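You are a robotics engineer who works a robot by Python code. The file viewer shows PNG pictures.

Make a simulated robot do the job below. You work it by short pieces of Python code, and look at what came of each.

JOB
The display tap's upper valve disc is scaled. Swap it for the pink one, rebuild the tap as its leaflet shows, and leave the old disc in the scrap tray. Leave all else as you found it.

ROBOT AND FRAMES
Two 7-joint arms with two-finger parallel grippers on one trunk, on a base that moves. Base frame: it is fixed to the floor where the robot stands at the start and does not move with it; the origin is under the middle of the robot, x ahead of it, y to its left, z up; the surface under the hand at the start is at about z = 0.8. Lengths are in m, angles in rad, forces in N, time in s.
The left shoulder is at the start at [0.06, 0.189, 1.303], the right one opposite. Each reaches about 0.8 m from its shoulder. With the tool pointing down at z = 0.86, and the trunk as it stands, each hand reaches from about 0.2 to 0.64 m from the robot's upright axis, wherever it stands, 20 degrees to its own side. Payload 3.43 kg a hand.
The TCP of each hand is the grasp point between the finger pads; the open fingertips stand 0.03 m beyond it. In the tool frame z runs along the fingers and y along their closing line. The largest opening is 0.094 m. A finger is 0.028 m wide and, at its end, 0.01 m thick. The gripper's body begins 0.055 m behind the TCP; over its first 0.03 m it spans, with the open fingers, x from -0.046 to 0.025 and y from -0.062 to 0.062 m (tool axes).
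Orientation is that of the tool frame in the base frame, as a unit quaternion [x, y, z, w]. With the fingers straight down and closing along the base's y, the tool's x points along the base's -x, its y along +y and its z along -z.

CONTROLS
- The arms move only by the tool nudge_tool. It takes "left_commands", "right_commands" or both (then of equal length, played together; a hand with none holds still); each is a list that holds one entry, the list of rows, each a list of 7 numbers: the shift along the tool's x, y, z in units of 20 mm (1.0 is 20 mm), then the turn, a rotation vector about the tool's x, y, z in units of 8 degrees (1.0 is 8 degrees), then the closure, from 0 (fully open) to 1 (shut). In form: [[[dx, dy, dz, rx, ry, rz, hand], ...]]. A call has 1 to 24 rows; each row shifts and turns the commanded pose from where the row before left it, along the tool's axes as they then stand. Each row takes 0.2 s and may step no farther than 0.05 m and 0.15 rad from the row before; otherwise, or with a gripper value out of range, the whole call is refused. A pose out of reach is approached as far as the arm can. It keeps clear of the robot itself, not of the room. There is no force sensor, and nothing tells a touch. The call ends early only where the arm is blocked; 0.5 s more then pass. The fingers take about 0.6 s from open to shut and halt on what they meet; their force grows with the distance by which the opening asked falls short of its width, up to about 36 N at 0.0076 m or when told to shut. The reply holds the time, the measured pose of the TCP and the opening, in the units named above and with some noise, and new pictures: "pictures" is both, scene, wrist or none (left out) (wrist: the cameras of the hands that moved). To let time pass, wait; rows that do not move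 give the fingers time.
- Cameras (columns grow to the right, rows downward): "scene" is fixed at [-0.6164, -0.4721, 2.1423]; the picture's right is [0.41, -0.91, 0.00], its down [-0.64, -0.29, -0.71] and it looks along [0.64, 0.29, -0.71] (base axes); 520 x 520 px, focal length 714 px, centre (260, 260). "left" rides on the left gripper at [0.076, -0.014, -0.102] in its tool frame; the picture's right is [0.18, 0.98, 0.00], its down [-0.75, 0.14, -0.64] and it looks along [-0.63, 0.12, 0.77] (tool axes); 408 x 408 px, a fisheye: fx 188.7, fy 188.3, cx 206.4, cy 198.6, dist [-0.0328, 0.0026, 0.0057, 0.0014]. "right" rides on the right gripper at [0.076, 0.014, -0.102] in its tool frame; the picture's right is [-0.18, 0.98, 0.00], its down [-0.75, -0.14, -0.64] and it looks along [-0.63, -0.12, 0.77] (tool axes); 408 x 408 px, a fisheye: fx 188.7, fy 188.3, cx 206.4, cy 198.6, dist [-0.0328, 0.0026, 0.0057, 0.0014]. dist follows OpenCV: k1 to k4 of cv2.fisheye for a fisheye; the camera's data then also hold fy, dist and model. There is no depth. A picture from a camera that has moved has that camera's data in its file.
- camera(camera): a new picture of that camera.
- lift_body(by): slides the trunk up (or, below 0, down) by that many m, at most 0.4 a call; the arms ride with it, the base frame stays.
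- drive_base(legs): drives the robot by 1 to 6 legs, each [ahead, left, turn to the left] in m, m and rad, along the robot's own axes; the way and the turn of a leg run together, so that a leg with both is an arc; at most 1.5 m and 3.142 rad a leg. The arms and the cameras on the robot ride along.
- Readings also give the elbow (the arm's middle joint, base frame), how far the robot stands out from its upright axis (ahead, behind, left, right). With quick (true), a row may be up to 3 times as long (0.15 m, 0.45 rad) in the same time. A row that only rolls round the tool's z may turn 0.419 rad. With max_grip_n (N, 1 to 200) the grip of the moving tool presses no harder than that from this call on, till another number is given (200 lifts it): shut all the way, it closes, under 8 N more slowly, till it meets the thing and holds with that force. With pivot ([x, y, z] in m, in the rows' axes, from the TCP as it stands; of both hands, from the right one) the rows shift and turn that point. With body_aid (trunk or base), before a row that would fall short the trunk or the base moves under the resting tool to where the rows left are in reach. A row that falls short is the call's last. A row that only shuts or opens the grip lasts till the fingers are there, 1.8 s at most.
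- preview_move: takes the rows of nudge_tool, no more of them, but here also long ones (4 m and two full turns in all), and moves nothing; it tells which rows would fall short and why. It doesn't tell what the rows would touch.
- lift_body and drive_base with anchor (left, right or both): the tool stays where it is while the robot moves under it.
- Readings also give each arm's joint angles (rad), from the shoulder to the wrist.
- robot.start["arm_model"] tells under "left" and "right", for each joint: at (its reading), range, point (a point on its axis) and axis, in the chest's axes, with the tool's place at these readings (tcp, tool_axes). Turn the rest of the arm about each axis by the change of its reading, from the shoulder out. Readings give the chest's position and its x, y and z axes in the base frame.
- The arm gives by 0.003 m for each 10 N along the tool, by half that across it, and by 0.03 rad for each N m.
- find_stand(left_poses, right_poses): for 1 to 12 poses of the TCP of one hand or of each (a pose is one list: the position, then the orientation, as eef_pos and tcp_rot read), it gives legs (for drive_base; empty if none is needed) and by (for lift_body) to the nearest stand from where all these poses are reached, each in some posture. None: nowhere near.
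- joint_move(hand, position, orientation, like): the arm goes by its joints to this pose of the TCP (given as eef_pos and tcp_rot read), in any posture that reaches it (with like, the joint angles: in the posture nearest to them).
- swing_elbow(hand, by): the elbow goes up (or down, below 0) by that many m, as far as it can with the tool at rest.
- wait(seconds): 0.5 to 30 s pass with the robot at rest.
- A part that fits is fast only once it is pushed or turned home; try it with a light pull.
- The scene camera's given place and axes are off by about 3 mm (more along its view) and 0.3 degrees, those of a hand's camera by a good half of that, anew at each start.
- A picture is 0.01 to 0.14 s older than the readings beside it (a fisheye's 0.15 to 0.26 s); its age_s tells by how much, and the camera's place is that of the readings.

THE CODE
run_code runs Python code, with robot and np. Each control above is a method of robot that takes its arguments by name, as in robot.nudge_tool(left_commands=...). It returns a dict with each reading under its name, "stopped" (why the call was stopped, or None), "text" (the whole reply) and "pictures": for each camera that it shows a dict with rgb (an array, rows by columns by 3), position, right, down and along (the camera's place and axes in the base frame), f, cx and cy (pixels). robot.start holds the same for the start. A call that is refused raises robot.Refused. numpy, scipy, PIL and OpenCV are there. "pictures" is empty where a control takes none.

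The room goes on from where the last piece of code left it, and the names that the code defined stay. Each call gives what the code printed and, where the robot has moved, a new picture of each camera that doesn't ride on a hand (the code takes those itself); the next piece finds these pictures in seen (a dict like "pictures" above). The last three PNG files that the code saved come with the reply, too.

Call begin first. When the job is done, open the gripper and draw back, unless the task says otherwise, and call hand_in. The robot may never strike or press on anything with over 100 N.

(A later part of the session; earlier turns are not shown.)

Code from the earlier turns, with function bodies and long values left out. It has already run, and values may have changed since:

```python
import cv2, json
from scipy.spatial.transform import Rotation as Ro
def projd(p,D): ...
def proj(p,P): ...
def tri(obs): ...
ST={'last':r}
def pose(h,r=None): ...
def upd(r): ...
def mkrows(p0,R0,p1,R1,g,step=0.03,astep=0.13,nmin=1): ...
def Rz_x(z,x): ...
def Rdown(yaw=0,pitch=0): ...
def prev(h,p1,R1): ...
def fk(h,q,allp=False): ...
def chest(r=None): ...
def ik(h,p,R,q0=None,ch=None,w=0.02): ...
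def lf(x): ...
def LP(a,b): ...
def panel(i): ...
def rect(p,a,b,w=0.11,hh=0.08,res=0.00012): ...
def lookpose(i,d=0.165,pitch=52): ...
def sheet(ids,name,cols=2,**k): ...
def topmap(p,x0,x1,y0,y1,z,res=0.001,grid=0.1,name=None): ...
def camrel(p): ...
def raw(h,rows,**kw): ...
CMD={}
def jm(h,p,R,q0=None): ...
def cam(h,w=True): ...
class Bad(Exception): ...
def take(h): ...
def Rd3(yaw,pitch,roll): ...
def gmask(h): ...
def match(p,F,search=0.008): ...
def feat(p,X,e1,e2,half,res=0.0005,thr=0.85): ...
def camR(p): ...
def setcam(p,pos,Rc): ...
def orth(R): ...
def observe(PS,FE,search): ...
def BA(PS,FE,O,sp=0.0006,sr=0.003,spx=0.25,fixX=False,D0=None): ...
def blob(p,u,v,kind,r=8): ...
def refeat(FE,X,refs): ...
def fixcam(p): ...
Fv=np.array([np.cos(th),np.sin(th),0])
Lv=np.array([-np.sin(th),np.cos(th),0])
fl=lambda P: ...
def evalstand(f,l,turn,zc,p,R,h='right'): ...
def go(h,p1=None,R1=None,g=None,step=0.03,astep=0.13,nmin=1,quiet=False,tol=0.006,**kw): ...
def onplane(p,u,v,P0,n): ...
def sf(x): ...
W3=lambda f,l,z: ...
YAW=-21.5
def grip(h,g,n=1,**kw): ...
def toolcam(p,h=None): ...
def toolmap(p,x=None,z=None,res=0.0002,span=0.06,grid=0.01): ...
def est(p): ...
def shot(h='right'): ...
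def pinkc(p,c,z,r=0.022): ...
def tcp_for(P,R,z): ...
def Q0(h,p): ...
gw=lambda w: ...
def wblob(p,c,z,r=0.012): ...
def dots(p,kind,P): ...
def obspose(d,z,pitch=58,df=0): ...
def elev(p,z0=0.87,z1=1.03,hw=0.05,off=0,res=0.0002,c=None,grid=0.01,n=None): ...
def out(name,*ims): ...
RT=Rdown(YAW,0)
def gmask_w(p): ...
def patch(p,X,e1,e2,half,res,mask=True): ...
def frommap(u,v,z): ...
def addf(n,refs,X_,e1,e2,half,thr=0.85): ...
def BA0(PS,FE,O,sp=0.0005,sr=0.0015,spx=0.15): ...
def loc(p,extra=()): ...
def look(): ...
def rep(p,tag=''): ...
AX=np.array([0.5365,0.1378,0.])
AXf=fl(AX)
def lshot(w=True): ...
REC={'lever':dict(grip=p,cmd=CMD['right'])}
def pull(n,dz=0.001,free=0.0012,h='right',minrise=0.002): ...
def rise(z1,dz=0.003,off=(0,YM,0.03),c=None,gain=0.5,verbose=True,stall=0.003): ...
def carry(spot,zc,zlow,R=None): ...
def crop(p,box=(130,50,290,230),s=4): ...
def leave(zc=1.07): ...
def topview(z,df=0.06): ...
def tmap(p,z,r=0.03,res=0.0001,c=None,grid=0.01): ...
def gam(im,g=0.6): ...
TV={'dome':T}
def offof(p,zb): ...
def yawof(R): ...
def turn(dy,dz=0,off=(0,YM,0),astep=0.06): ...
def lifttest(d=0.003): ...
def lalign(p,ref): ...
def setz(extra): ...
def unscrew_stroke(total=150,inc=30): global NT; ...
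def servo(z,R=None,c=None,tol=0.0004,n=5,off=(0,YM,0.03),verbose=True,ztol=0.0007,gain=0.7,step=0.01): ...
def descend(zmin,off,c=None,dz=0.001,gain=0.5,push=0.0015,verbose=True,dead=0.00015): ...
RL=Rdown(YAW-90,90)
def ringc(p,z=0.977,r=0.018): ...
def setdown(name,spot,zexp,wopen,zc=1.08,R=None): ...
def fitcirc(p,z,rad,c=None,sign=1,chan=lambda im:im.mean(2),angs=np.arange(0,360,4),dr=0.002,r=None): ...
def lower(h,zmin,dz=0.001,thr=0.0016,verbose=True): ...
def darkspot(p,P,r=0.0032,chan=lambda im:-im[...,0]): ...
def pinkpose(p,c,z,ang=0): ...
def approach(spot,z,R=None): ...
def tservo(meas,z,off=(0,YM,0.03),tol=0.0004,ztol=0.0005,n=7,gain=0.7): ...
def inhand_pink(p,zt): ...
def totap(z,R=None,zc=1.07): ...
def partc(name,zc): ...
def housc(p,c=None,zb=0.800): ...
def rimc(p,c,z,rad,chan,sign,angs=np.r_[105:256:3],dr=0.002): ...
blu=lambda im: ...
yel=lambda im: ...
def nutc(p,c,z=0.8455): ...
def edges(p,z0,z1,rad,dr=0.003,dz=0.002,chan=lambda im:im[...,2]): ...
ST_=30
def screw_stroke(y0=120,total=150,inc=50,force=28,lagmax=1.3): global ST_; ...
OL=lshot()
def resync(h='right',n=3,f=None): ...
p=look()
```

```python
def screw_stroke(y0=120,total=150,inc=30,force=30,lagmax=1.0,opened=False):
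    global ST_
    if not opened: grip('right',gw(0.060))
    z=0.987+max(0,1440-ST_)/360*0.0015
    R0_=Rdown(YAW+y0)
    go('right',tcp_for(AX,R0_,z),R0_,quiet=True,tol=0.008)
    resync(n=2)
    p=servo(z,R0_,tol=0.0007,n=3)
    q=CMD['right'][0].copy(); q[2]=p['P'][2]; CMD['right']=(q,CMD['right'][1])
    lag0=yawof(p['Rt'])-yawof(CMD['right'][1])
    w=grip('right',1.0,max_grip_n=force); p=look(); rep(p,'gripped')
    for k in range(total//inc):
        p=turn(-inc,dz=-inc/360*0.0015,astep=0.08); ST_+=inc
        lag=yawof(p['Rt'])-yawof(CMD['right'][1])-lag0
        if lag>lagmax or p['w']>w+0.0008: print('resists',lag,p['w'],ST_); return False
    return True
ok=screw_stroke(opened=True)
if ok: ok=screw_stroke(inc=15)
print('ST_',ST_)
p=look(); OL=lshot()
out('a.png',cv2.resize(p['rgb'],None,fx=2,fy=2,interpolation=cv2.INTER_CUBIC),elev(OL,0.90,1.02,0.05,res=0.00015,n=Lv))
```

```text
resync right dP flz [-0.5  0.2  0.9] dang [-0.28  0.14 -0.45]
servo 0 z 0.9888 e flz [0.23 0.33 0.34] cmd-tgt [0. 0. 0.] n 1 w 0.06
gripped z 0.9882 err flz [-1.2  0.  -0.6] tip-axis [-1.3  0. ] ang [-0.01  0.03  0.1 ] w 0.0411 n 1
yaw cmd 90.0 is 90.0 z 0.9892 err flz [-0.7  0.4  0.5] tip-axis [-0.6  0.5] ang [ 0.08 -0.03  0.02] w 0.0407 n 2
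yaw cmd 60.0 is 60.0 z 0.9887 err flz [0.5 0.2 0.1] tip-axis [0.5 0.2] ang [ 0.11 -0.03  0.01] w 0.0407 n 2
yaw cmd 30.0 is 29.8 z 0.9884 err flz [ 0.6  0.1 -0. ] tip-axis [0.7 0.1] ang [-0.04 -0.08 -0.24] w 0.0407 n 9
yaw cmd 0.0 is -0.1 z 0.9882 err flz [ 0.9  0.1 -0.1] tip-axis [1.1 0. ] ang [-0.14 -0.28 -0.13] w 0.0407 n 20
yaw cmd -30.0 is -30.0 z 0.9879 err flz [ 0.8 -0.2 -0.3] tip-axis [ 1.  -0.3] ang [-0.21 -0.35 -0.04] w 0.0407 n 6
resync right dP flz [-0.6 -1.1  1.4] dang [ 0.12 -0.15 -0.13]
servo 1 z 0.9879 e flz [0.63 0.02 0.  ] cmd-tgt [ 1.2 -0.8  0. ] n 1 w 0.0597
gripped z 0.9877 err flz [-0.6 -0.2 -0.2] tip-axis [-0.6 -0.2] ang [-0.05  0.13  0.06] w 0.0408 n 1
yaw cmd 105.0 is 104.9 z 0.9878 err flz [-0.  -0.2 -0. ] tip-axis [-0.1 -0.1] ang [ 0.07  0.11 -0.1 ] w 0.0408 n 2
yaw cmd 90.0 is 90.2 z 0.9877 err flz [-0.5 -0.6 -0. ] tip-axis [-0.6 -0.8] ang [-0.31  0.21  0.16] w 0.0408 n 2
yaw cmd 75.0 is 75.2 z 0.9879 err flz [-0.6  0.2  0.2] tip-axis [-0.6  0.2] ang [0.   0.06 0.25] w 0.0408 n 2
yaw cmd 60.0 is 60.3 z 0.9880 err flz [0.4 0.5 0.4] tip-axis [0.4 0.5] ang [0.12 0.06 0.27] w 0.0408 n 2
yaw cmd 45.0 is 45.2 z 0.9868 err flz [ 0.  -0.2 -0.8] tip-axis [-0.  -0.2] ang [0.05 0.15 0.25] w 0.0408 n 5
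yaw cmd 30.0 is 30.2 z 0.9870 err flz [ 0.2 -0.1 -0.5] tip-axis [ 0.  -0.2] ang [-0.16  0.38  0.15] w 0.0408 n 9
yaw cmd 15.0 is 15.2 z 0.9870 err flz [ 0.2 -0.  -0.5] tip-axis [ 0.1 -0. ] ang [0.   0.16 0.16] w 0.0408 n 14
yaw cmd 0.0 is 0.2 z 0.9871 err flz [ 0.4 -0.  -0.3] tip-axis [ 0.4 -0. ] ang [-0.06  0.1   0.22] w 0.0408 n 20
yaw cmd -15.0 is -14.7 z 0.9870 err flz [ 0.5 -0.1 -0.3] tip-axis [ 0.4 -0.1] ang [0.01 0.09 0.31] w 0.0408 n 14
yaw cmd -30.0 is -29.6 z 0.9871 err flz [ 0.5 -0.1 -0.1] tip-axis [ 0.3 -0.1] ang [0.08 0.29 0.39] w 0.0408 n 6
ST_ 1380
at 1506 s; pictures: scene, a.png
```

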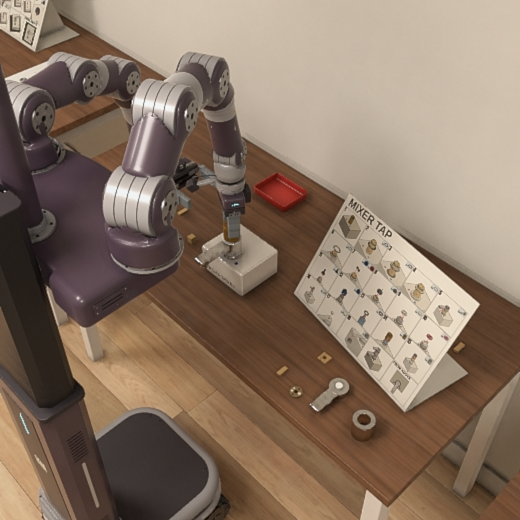

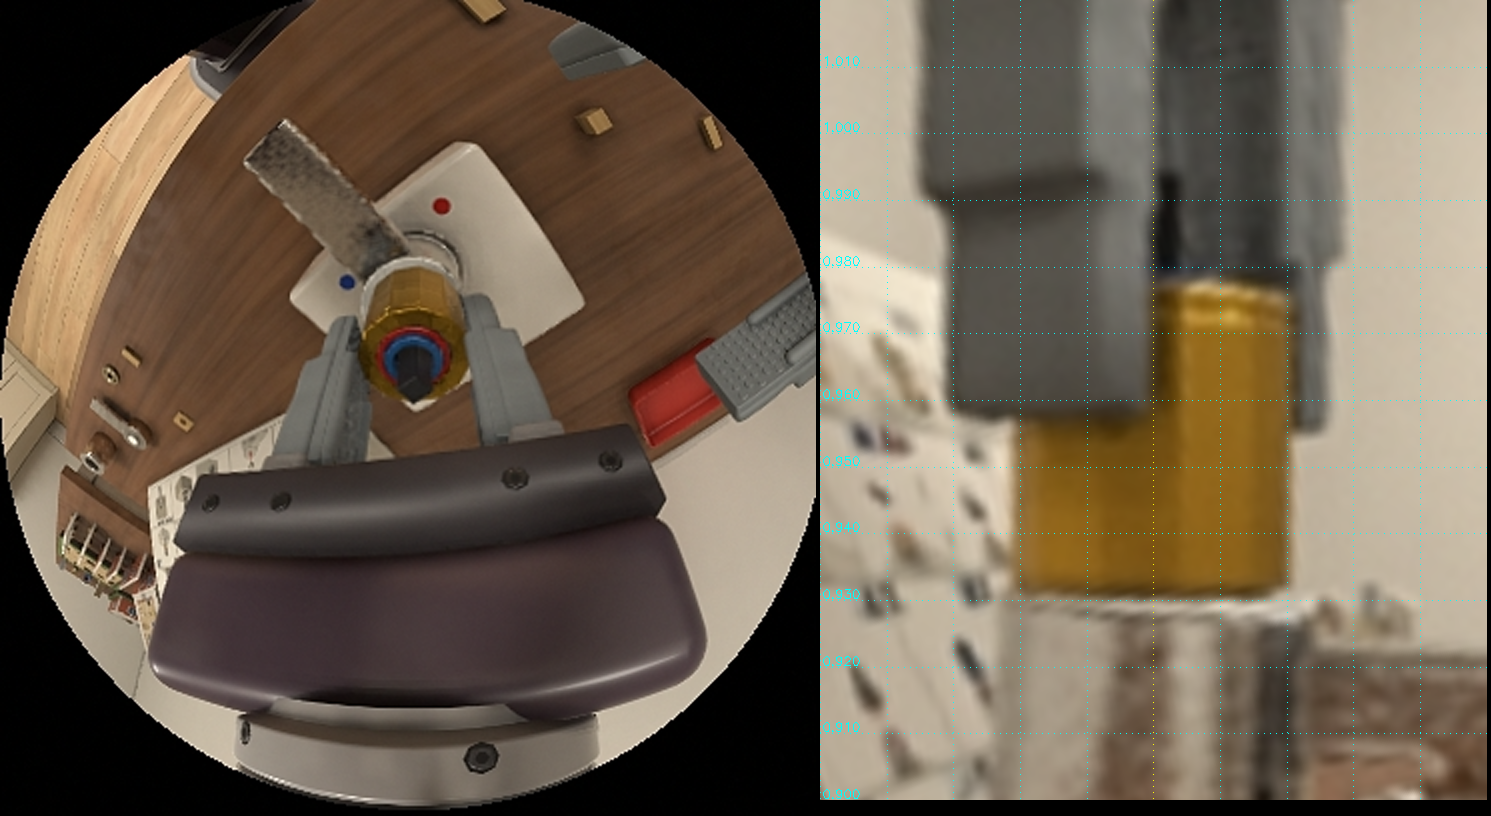

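```python
ok=screw_stroke(y0=60,total=100,inc=5,force=34,lagmax=0.9)
print('ST_',ST_)
p=look(); OL=lshot()
out('a.png',cv2.resize(p['rgb'],None,fx=2,fy=2,interpolation=cv2.INTER_CUBIC),elev(OL,0.90,1.02,0.05,res=0.00015,n=Lv))
```

```text
resync right dP flz [3.1 1.4 0.7] dang [ 0.18 -0.06  0.02]
servo 1 z 0.9874 e flz [0.3  0.23 0.2 ] cmd-tgt [0.2 0.8 0. ] n 2 w 0.0596
gripped z 0.9876 err flz [0.8 0.4 0.1] tip-axis [0.7 0.3] ang [-0.21  0.18  0.03] w 0.0408 n 2
yaw cmd 55.0 is 55.2 z 0.9878 err flz [0.3 0.2 0.4] tip-axis [0.2 0. ] ang [-0.3   0.24  0.21] w 0.0408 n 3
yaw cmd 50.0 is 49.9 z 0.9870 err flz [ 0.6  0.5 -0.4] tip-axis [0.5 0.3] ang [-0.38  0.11 -0.1 ] w 0.0408 n 4
yaw cmd 45.0 is 45.1 z 0.9874 err flz [0.5 0.5 0. ] tip-axis [0.5 0.3] ang [-0.33 -0.02  0.1 ] w 0.0408 n 5
yaw cmd 40.0 is 40.1 z 0.9872 err flz [ 0.6  0.3 -0.1] tip-axis [0.6 0.1] ang [-0.31  0.02  0.12] w 0.0408 n 7
yaw cmd 35.0 is 35.0 z 0.9871 err flz [ 0.7  0.2 -0.2] tip-axis [0.7 0.1] ang [-0.21 -0.04  0.03] w 0.0408 n 8
yaw cmd 30.0 is 30.1 z 0.9870 err flz [ 0.8  0.2 -0.3] tip-axis [0.8 0.1] ang [-0.16 -0.    0.13] w 0.0408 n 9
yaw cmd 25.0 is 25.1 z 0.9871 err flz [ 0.8  0.2 -0.2] tip-axis [0.8 0.2] ang [-0.08  0.02  0.08] w 0.0408 n 10
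yaw cmd 20.0 is 20.2 z 0.9870 err flz [ 0.8  0.1 -0.3] tip-axis [0.8 0.1] ang [-0.04  0.    0.22] w 0.0408 n 11
yaw cmd 15.0 is 15.0 z 0.9869 err flz [ 0.8  0.1 -0.4] tip-axis [0.8 0.1] ang [-0.02  0.04  0.02] w 0.0408 n 13
yaw cmd 10.0 is 10.0 z 0.9868 err flz [ 1.   0.  -0.4] tip-axis [0.9 0. ] ang [-0.03  0.13  0.  ] w 0.0408 n 16
yaw cmd 5.0 is 5.0 z 0.9867 err flz [ 1.   0.1 -0.5] tip-axis [0.9 0.1] ang [-0.08  0.2  -0.02] w 0.0408 n 17
yaw cmd 0.0 is 0.1 z 0.9868 err flz [ 1.2  0.  -0.4] tip-axis [1. 0.] ang [-0.04  0.32  0.14] w 0.0408 n 20
yaw cmd -5.0 is -5.1 z 0.9869 err flz [ 1.1 -0.1 -0.3] tip-axis [ 1.  -0.1] ang [-0.    0.18 -0.05] w 0.0408 n 21
yaw cmd -10.0 is -10.1 z 0.9868 err flz [ 1.1 -0.2 -0.3] tip-axis [ 1.1 -0.2] ang [ 0.03  0.06 -0.09] w 0.0408 n 18
yaw cmd -15.0 is -15.1 z 0.9867 err flz [ 1.  -0.3 -0.4] tip-axis [ 1.1 -0.3] ang [ 0.02 -0.08 -0.12] w 0.0408 n 14
yaw cmd -20.0 is -20.1 z 0.9867 err flz [ 1.  -0.4 -0.4] tip-axis [ 1.1 -0.4] ang [ 0.02 -0.12 -0.06] w 0.0408 n 9
yaw cmd -25.0 is -24.9 z 0.9869 err flz [ 0.8 -0.4 -0.2] tip-axis [ 0.9 -0.4] ang [-0.02 -0.23  0.09] w 0.0408 n 6
yaw cmd -30.0 is -29.8 z 0.9870 err flz [ 0.8 -0.5 -0.1] tip-axis [ 0.9 -0.5] ang [-0.04 -0.21  0.24] w 0.0408 n 6
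yaw cmd -35.0 is -34.7 z 0.9869 err flz [ 0.7 -0.5 -0.1] tip-axis [ 0.8 -0.5] ang [-0.05 -0.18  0.3 ] w 0.0408 n 6
yaw cmd -40.0 is -39.7 z 0.9868 err flz [ 0.8 -0.4 -0.2] tip-axis [ 0.9 -0.5] ang [-0.13 -0.13  0.34] w 0.0408 n 5
ST_ 1480
at 1541 s; pictures: scene, a.png
```

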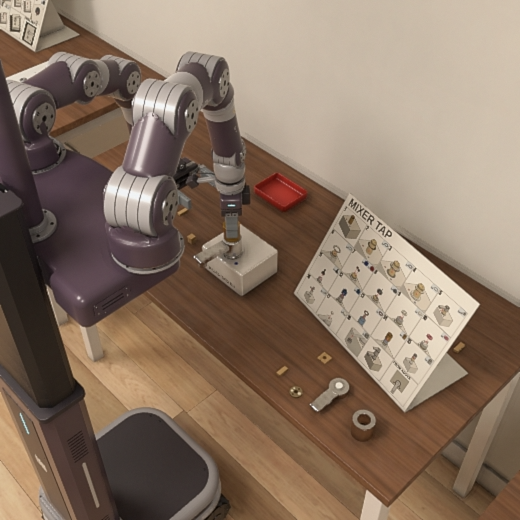

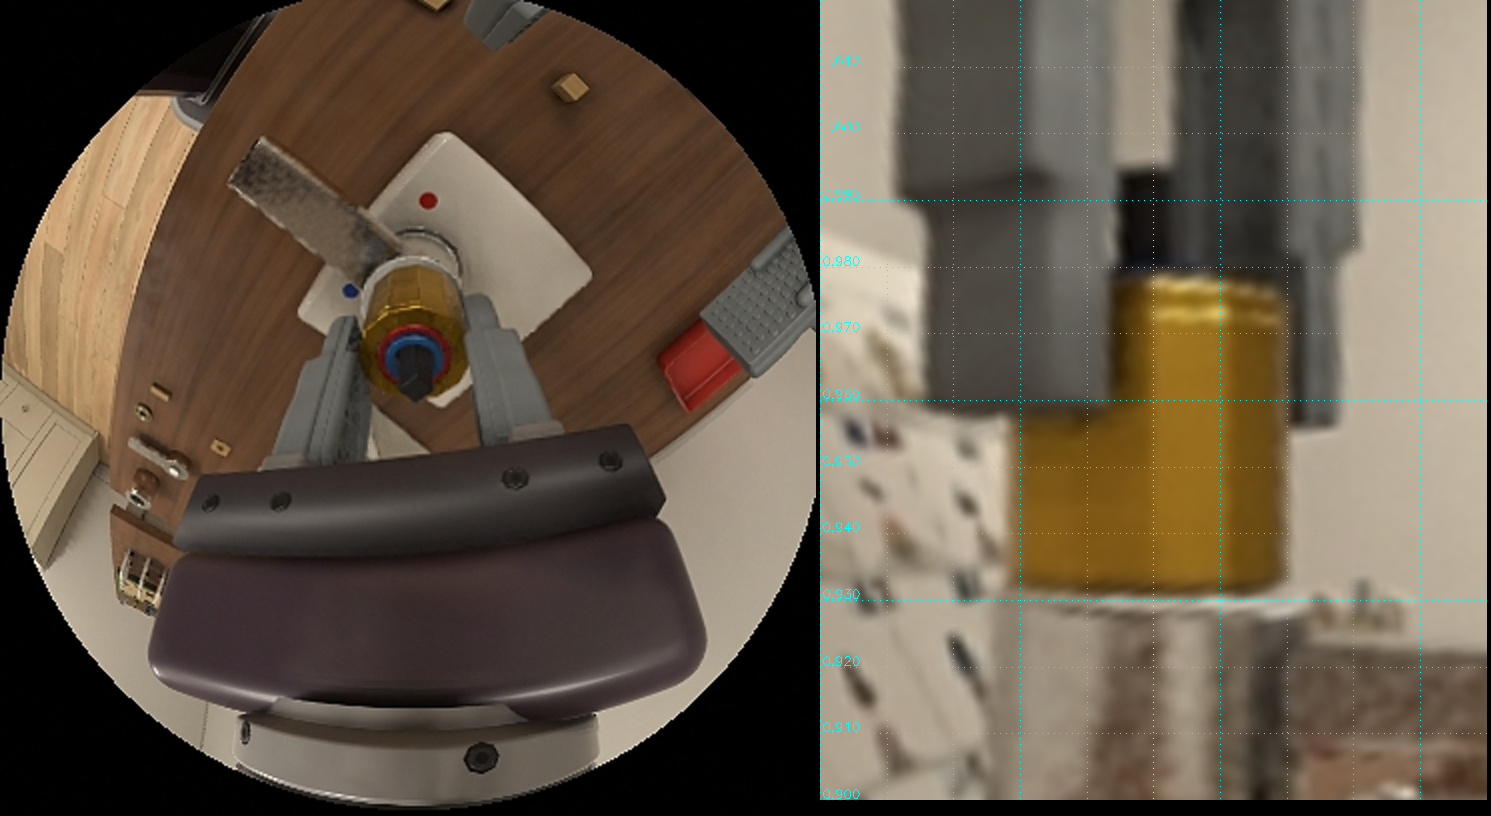

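```python
ok=screw_stroke(y0=50,total=90,inc=5,force=34,lagmax=0.9)
print('ST_',ST_)
p=look(); OL=lshot()
out('a.png',cv2.resize(p['rgb'],None,fx=2,fy=2,interpolation=cv2.INTER_CUBIC),elev(OL,0.90,1.02,0.05,res=0.00015,n=Lv))
```

```text
resync right dP flz [ 1.   1.6 -0.8] dang [-0.13  0.24 -0.11]
servo 0 z 0.9872 e flz [ 0.63 -0.22  0.17] cmd-tgt [0. 0. 0.] n 3 w 0.0601
gripped z 0.9875 err flz [ 0.  -0.1  0.3] tip-axis [-0.  -0.2] ang [-0.16  0.14 -0.08] w 0.0407 n 4
yaw cmd 45.0 is 45.2 z 0.9875 err flz [-0.1 -0.2  0.3] tip-axis [-0.1 -0.3] ang [-0.08  0.01  0.21] w 0.0407 n 5
yaw cmd 40.0 is 40.3 z 0.9874 err flz [ 0.  -0.2  0.3] tip-axis [ 0.  -0.2] ang [-0.05 -0.    0.34] w 0.0407 n 7
yaw cmd 35.0 is 35.4 z 0.9874 err flz [ 0.1 -0.3  0.3] tip-axis [ 0.  -0.3] ang [-0.04  0.02  0.37] w 0.0407 n 8
yaw cmd 30.0 is 30.4 z 0.9876 err flz [ 0.2 -0.3  0.5] tip-axis [ 0.1 -0.4] ang [-0.12  0.16  0.37] w 0.0407 n 9
yaw cmd 25.0 is 25.6 z 0.9877 err flz [ 0.1 -0.2  0.6] tip-axis [ 0.  -0.3] ang [-0.1   0.15  0.56] w 0.0407 n 10
yaw cmd 20.0 is 20.5 z 0.9877 err flz [ 0.1 -0.1  0.7] tip-axis [ 0.1 -0.2] ang [-0.1   0.06  0.48] w 0.0407 n 11
yaw cmd 15.0 is 15.4 z 0.9876 err flz [ 0.2 -0.1  0.6] tip-axis [ 0.2 -0.1] ang [-0.06  0.11  0.43] w 0.0407 n 14
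yaw cmd 10.0 is 10.5 z 0.9876 err flz [ 0.3 -0.1  0.6] tip-axis [ 0.3 -0.1] ang [0.01 0.03 0.48] w 0.0407 n 16
yaw cmd 5.0 is 5.5 z 0.9874 err flz [0.3 0.  0.5] tip-axis [0.3 0. ] ang [0.   0.03 0.52] w 0.0407 n 17
yaw cmd 0.0 is 0.2 z 0.9876 err flz [ 0.3 -0.1  0.6] tip-axis [ 0.3 -0.1] ang [0.01 0.03 0.18] w 0.0407 n 20
yaw cmd -5.0 is -4.4 z 0.9875 err flz [0.6 0.1 0.6] tip-axis [0.6 0.1] ang [-0.02  0.07  0.62] w 0.0407 n 21
yaw cmd -10.0 is -9.5 z 0.9876 err flz [ 0.5 -0.1  0.7] tip-axis [ 0.5 -0.1] ang [0.04 0.05 0.45] w 0.0407 n 18
yaw cmd -15.0 is -14.5 z 0.9875 err flz [ 0.6 -0.   0.6] tip-axis [ 0.6 -0. ] ang [-0.03 -0.06  0.48] w 0.0407 n 14
yaw cmd -20.0 is -19.7 z 0.9875 err flz [ 0.4 -0.2  0.6] tip-axis [ 0.5 -0.2] ang [ 0.   -0.13  0.33] w 0.0407 n 9
yaw cmd -25.0 is -24.4 z 0.9876 err flz [ 0.4 -0.3  0.8] tip-axis [ 0.5 -0.2] ang [ 0.03 -0.11  0.58] w 0.0407 n 6
yaw cmd -30.0 is -29.6 z 0.9879 err flz [ 0.4 -0.3  1. ] tip-axis [ 0.4 -0.2] ang [ 0.09 -0.12  0.42] w 0.0404 n 6
yaw cmd -35.0 is -34.4 z 0.9879 err flz [ 0.4 -0.4  1.1] tip-axis [ 0.5 -0.3] ang [ 0.08 -0.16  0.63] w 0.041 n 6
yaw cmd -40.0 is -38.5 z 0.9882 err flz [ 0.9 -0.6  1.4] tip-axis [ 1.  -0.7] ang [-0.3  -0.21  1.53] w 0.0411 n 6
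resists 1.6928379759094625 0.0411 1570
ST_ 1570
at 1576 s; pictures: scene, a.png
```

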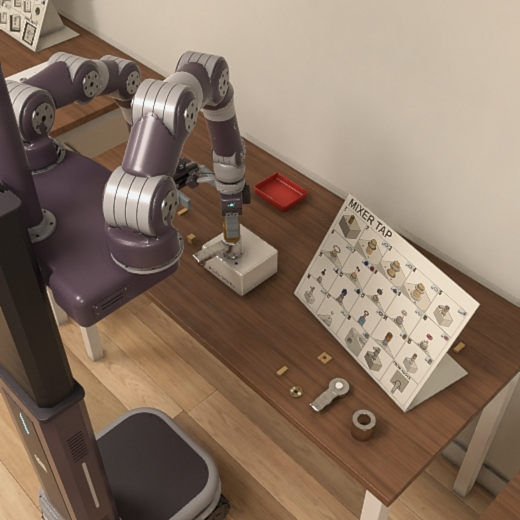

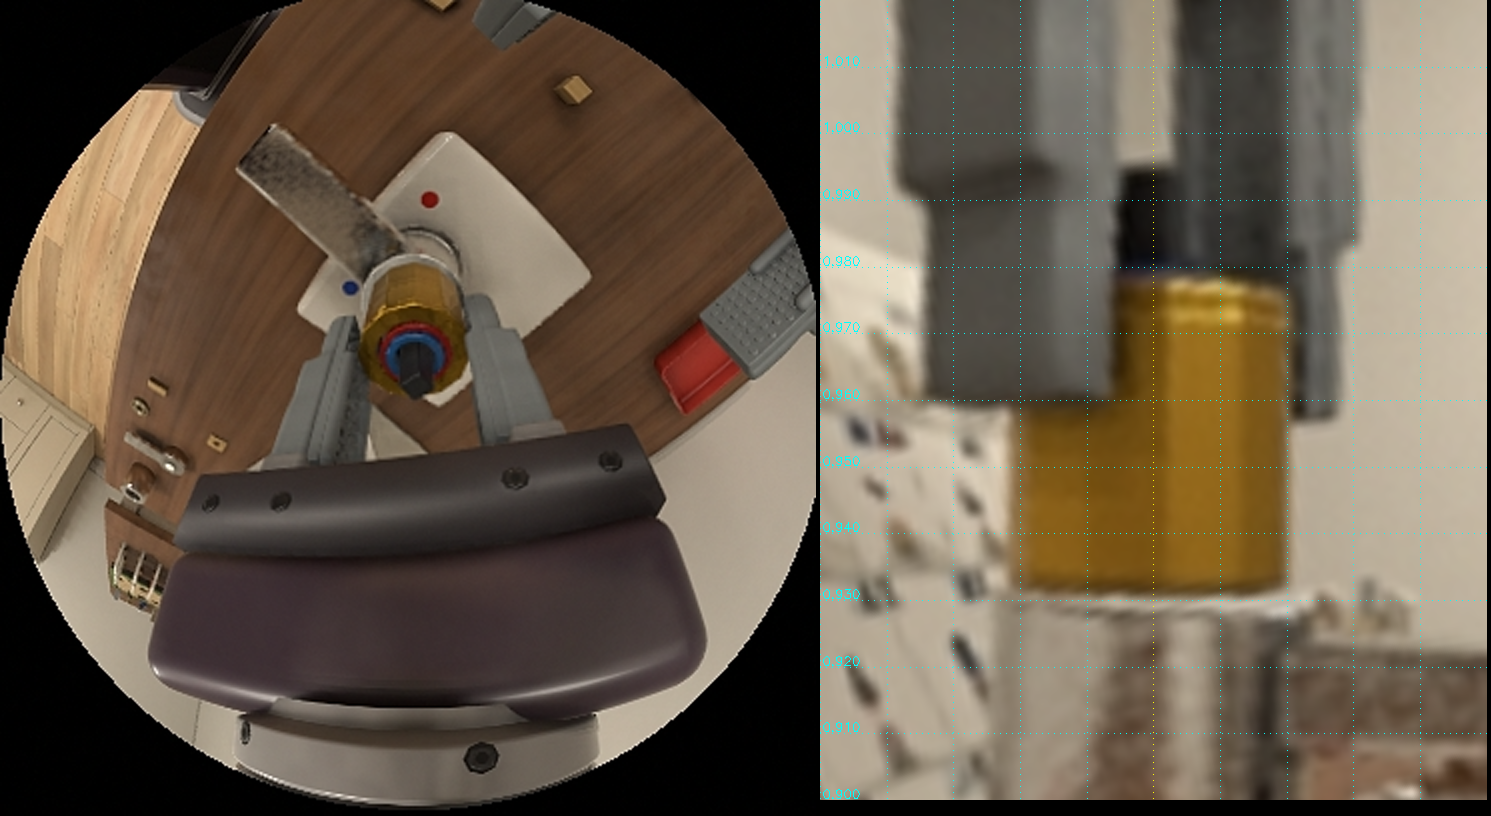

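```python
pg=look()
go('right',None,Rdown(YAW-38.5),quiet=True,tol=0.02)
grip('right',gw(0.060)); resync()
go('right',tcp_for(AX,RT,0.988),RT,quiet=True,tol=0.008); p=servo(0.987,RT)
ims=[tmap(q,0.922,0.13,0.0005) for q in (REC['nut']['grip'],pg,p)]
out('a.png',*ims)
ims=[tmap(q,0.977,0.035,0.00014) for q in (REC['nut']['grip'],pg,p)]
out('b.png',*ims)
```

```text
resync right dP flz [ 0.9 -1.  -0.5] dang [-0.25 -0.2  -0.11]
servo 4 z 0.9872 e flz [ 0.16 -0.7   0.2 ] cmd-tgt [-0.4 -0.6 -1.8] n 20 w 0.0593
at 1585 s; pictures: scene, a.png, b.png
```

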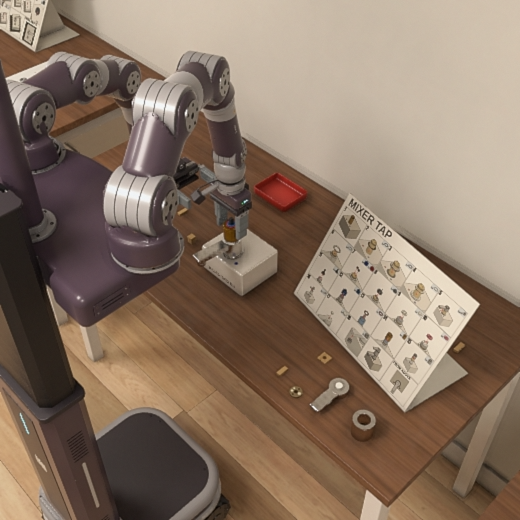

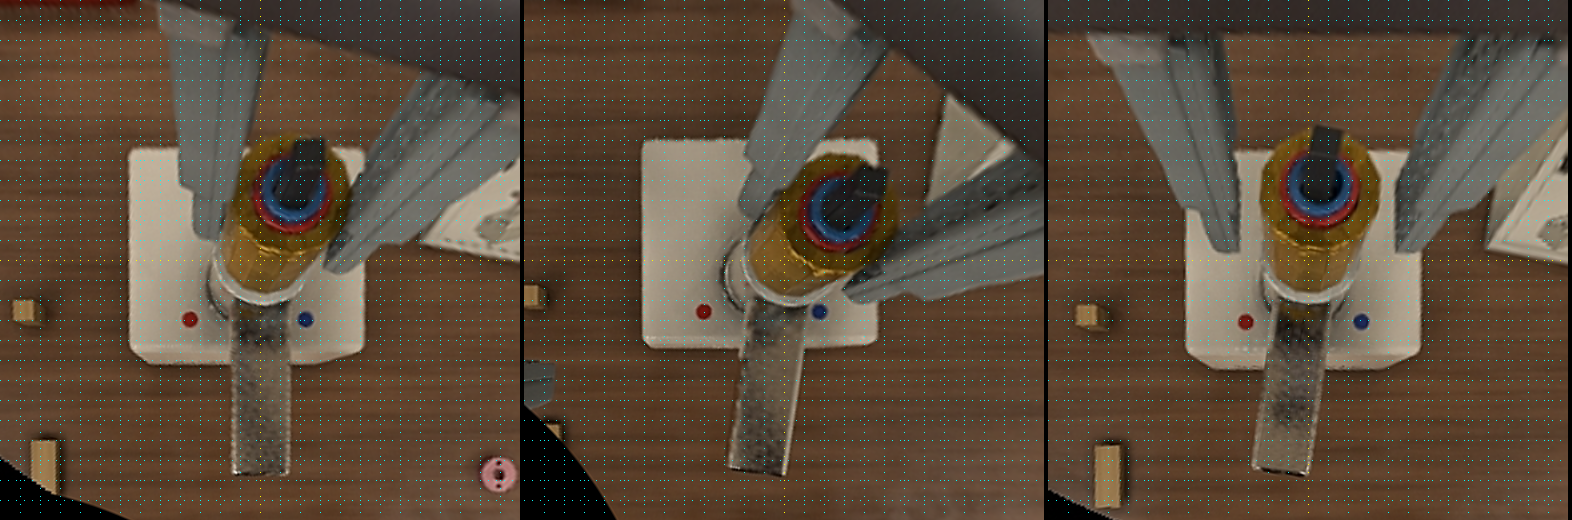

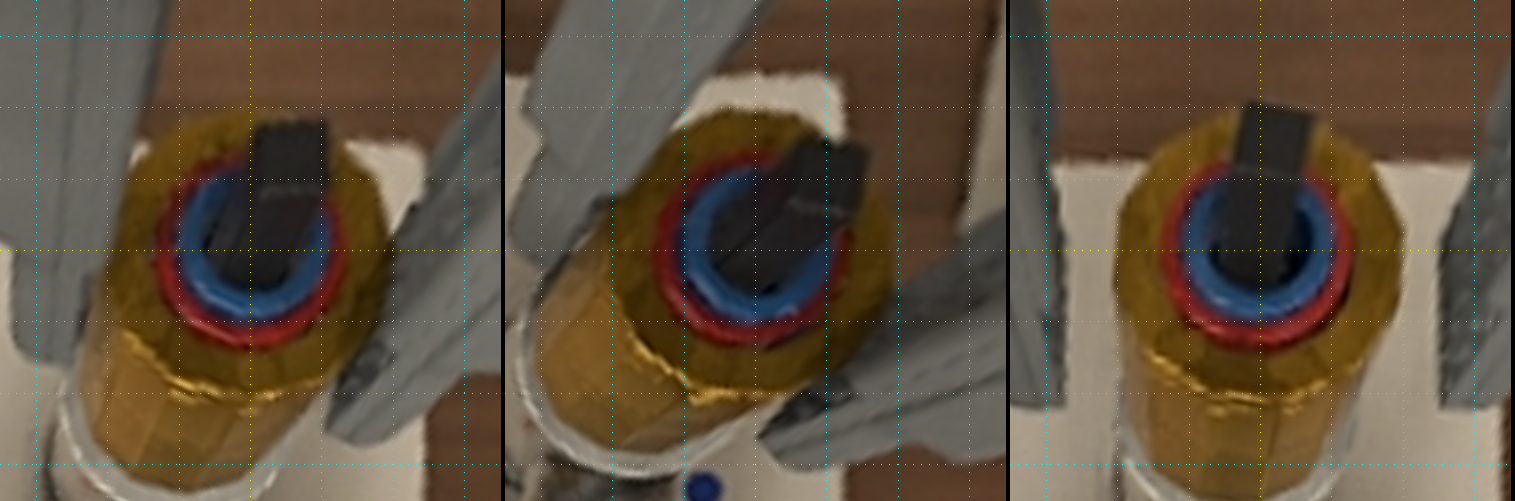

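```python
go('right',CMD['right'][0]+[0,0,0.055],quiet=True,step=0.015,tol=0.008); resync()
pt=look(); OL=lshot()
print({k:type(v) for k,v in TV.items()} if isinstance(TV,dict) else type(TV))
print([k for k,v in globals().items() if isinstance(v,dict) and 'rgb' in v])
q=REC['dome']['heldL']; print(fl(q['position']), fl(OL['position']))
out('a.png',elev(q,0.90,1.01,0.04,res=0.00015,n=Lv),elev(OL,0.90,1.01,0.04,res=0.00015,n=Lv))
```

```text
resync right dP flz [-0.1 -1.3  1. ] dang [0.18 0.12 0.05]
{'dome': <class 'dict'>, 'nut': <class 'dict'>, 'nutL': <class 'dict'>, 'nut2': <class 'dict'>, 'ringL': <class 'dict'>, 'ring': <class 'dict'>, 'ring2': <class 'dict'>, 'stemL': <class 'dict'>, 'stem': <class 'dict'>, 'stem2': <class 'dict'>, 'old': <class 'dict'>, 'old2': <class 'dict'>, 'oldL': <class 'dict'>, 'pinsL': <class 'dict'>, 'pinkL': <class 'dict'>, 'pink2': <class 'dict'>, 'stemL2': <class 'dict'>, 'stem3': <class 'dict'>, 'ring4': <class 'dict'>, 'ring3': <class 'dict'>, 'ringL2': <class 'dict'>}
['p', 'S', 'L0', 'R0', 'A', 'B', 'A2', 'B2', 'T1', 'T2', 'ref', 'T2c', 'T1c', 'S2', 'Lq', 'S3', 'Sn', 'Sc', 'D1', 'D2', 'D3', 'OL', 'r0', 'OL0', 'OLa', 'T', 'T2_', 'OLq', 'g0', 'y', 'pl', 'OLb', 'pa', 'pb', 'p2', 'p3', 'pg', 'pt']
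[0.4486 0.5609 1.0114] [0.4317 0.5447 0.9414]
at 1589 s; pictures: scene, a.png
```

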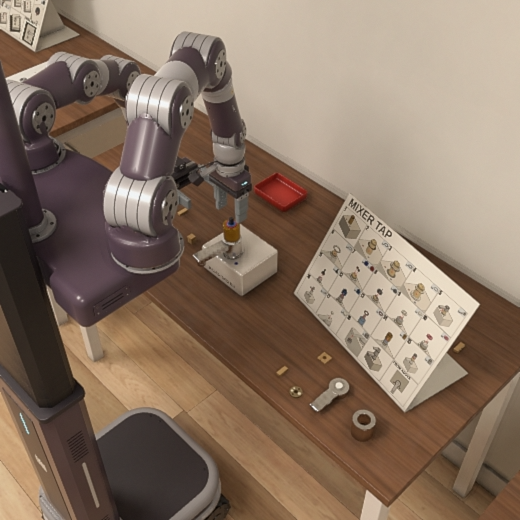

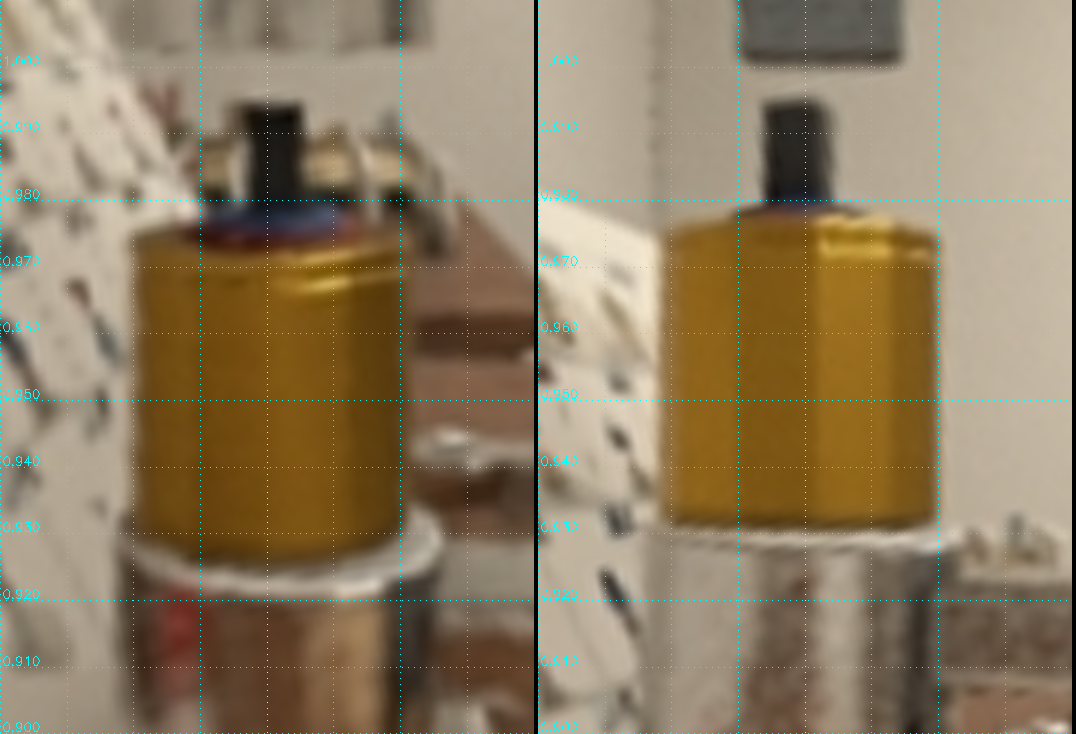

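```python
for k in ('nutL','nut','nut2','dome'): print(k,fl(TV[k]['P']).round(4),fl(TV[k]['position']).round(4),yawof(TV[k]['Rt'])-YAW)
print('left now',fl(OL['P']))
resync('left')
go('left',TV['nutL']['P'],RL,tol=0.008)
go('right',TV['nut']['P']+[0,0,0.0],RT,tol=0.008) if TV['nut']['P'][2]>1.03 else None
OL=lshot(); pt=look()
out('a.png',elev(TV['nutL'],0.915,1.005,0.035,res=0.0001,n=Lv),elev(OL,0.915,1.005,0.035,res=0.0001,n=Lv))
out('b.png',*[gam(tmap(q,0.977,0.03,0.0001),0.7) for q in (TV['nut'],pt)])
```

```text
nutL [0.4628 0.4353 1.0292] [0.4482 0.5612 1.0119] -89.50425704173766
nut [0.508  0.3107 1.0381] [0.4321 0.3254 1.1417] 0.014999797086669986
nut2 [0.4474 0.324  1.0375] [0.3715 0.3388 1.141 ] 0.010295819464140266
dome [0.5079 0.3099 1.0334] [0.4319 0.3244 1.1369] -0.026137290781786504
left now [0.446  0.4424 1.0155]
resync left dP flz [-2.7  2.5 -0.5] dang [0.03 0.03 0.12]
left at [0.5897 0.2322 1.0311] err [-0.4 -3.2  1.9] ang [0.18 0.02 0.  ] w 0.0934 j6 -1.625
right at [0.5864 0.1036 1.0392] err [-0.1  0.7  1.1] ang [0.27 0.18 0.07] w 0.0593 j6 0.515
at 1593 s; pictures: scene, a.png, b.png
```

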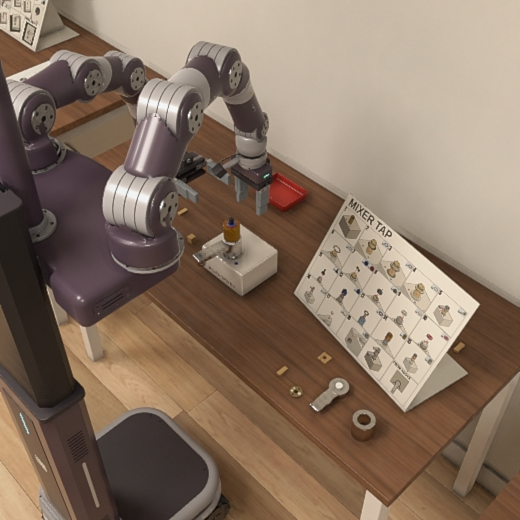

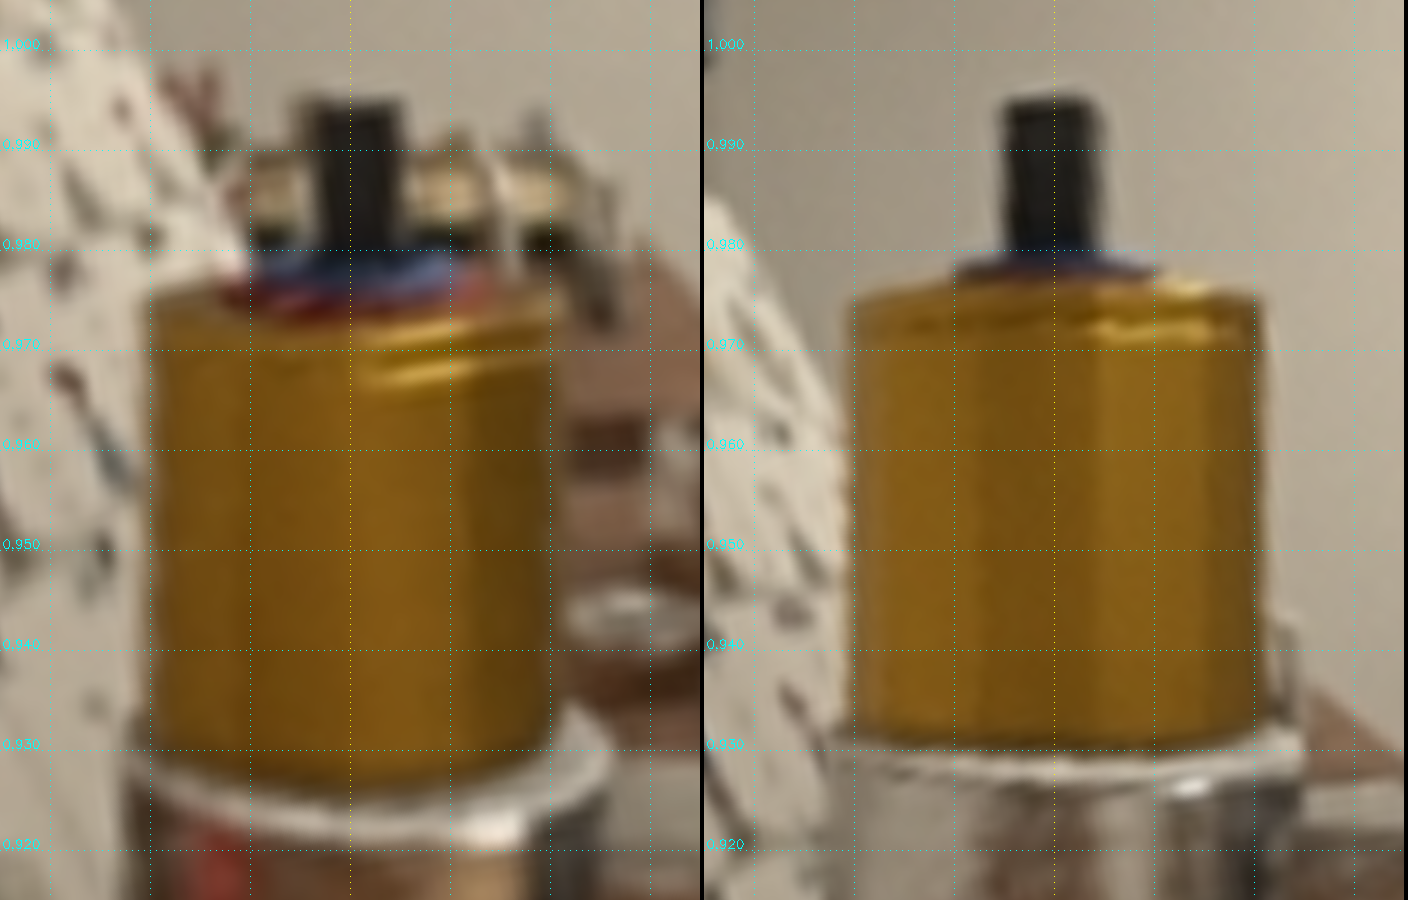

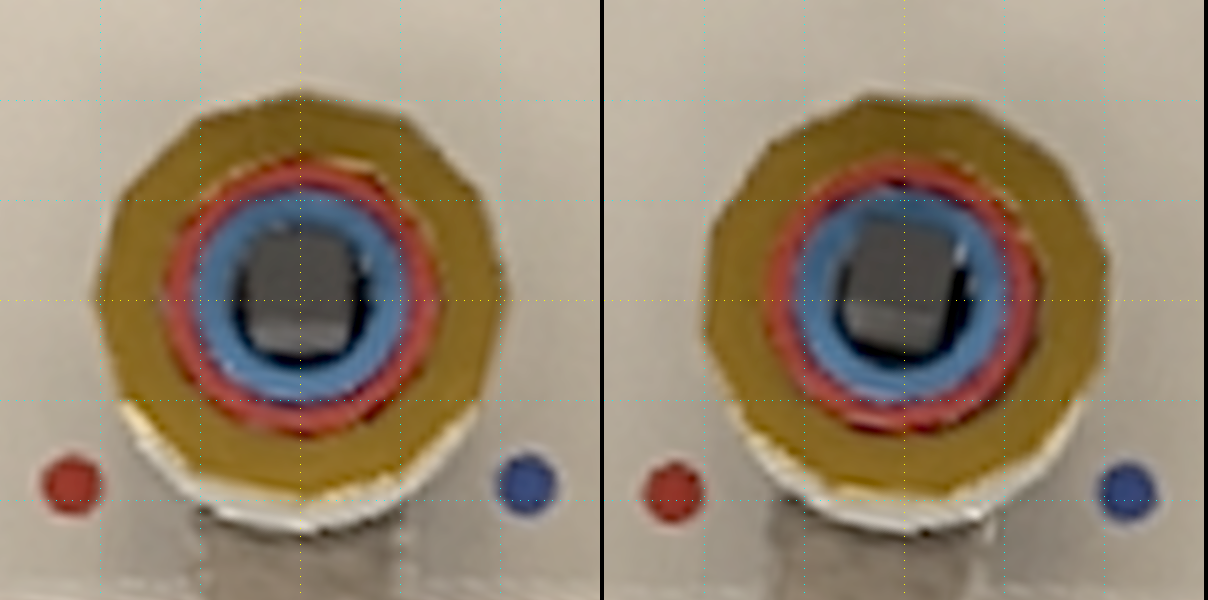

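```python
Rq=TV['nutL']['Rt']; print(np.degrees(Ro.from_matrix(Rq@RL.T).as_rotvec()))
resync('left')
go('left',TV['nutL']['P'],Rq,tol=0.008); resync('left'); go('left',TV['nutL']['P'],Rq,tol=0.008)
OL=lshot(); print(fl(OL['position']),fl(TV['nutL']['position']))
a,b=elev(TV['nutL'],0.905,1.005,0.035,res=0.0001,n=Lv),elev(OL,0.905,1.005,0.035,res=0.0001,n=Lv)
out('a.png',gam(a,0.75),gam(b,0.75))
```

```text
[ 26.058  -10.0537   0.1832]
resync left dP flz [-0.6 -2.7  1.5] dang [0.04 0.09 0.04]
left at [0.592  0.2342 1.0285] err [ 1.9 -1.2 -0.7] ang [-0.12  0.27  0.11] w 0.0934 j6 -1.127
resync left dP flz [ 2.  -0.4 -0.9] dang [-0.25  0.22 -0.07]
left at [0.5928 0.2356 1.0306] err [2.7 0.2 1.4] ang [ 0.09 -0.23 -0.17] w 0.0934 j6 -1.121
[0.4492 0.562  1.0122] [0.4482 0.5612 1.0119]
at 1598 s; pictures: scene, a.png
```

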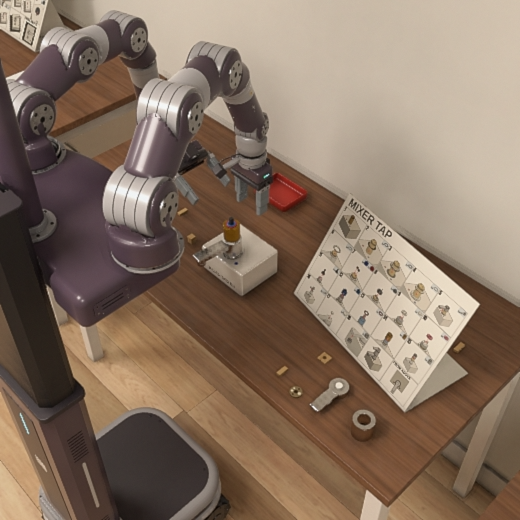

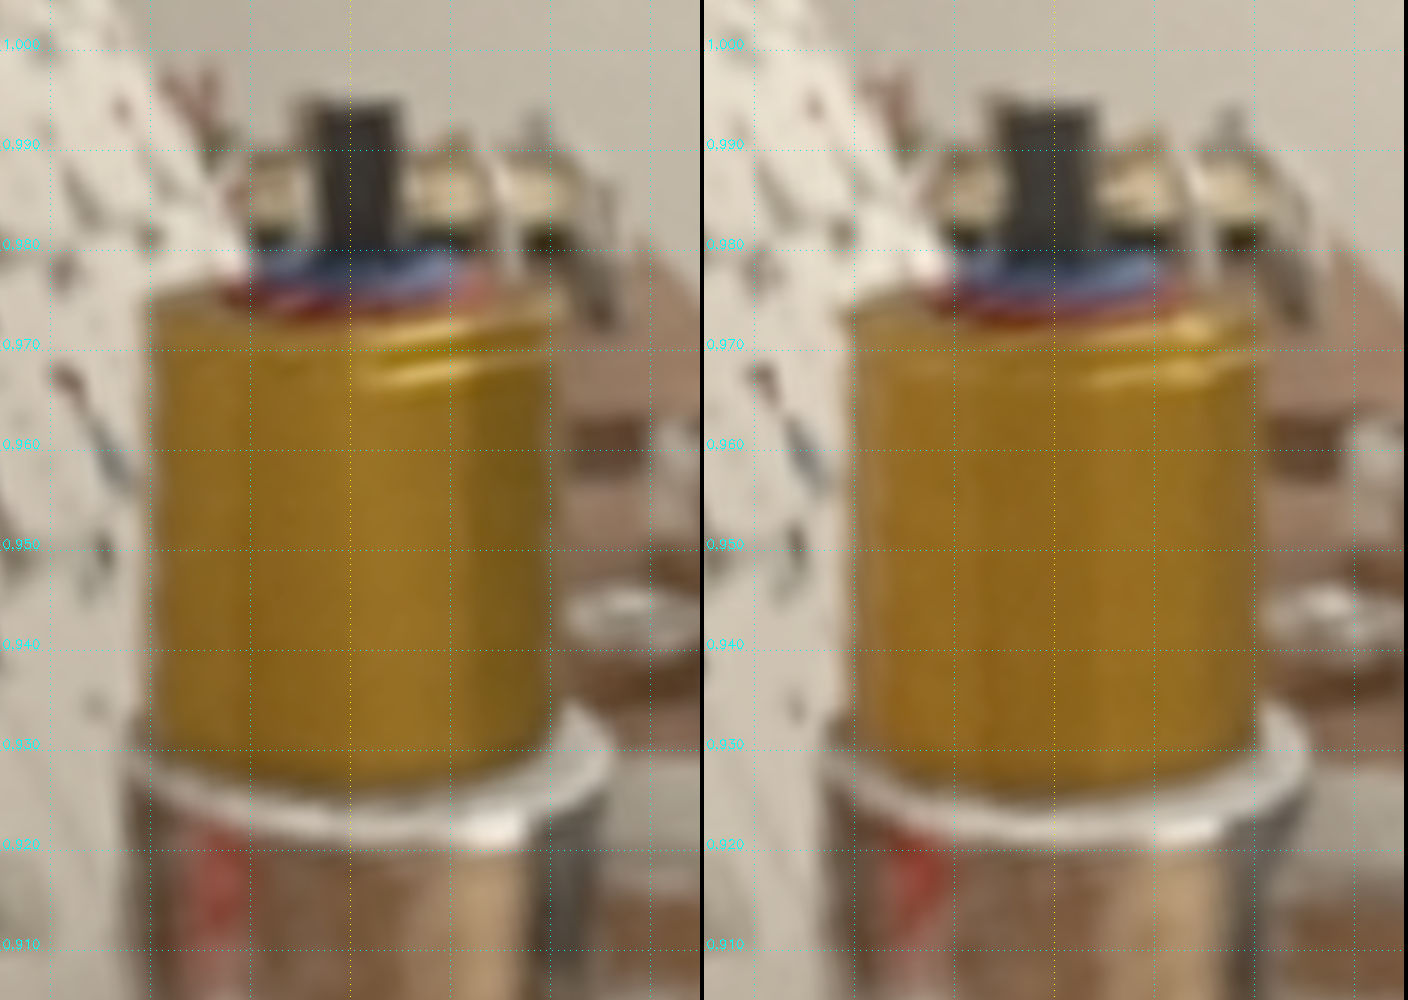

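```python
resync('left'); go('left',W3(AXf[0],AXf[1]+0.115,1.016),RL,tol=0.008); resync('left'); go('left',W3(AXf[0],AXf[1]+0.115,1.016),RL,tol=0.008)
OL=lshot()
out('a.png',gam(elev(OL,0.86,1.0,0.06,res=0.0002,n=Lv,c=AX-0.06*Fv),0.8),gam(tmap(pt,0.922,0.07,0.0002,c=AX-0.05*Fv),0.8))
out('b.png',*[gam(tmap(q,0.9945,0.012,0.00004,grid=0.005),0.5) for q in (TV['nut'],pt)])
```

```text
resync left dP flz [0.8 0.8 0.1] dang [ 0.13 -0.06 -0.01]
left at [0.5793 0.2446 1.0155] err [ 0.7 -0.2 -0.5] ang [ 0.   -0.29  0.23] w 0.0934 j6 -1.618
resync left dP flz [ 0.1 -0.2 -0.3] dang [ 0.2  -0.34  0.19]
left at [0.578  0.2446 1.0158] err [-0.6 -0.2 -0.2] ang [-0.2   0.16 -0.29] w 0.0934 j6 -1.628
at 1604 s; pictures: scene, a.png, b.png
```

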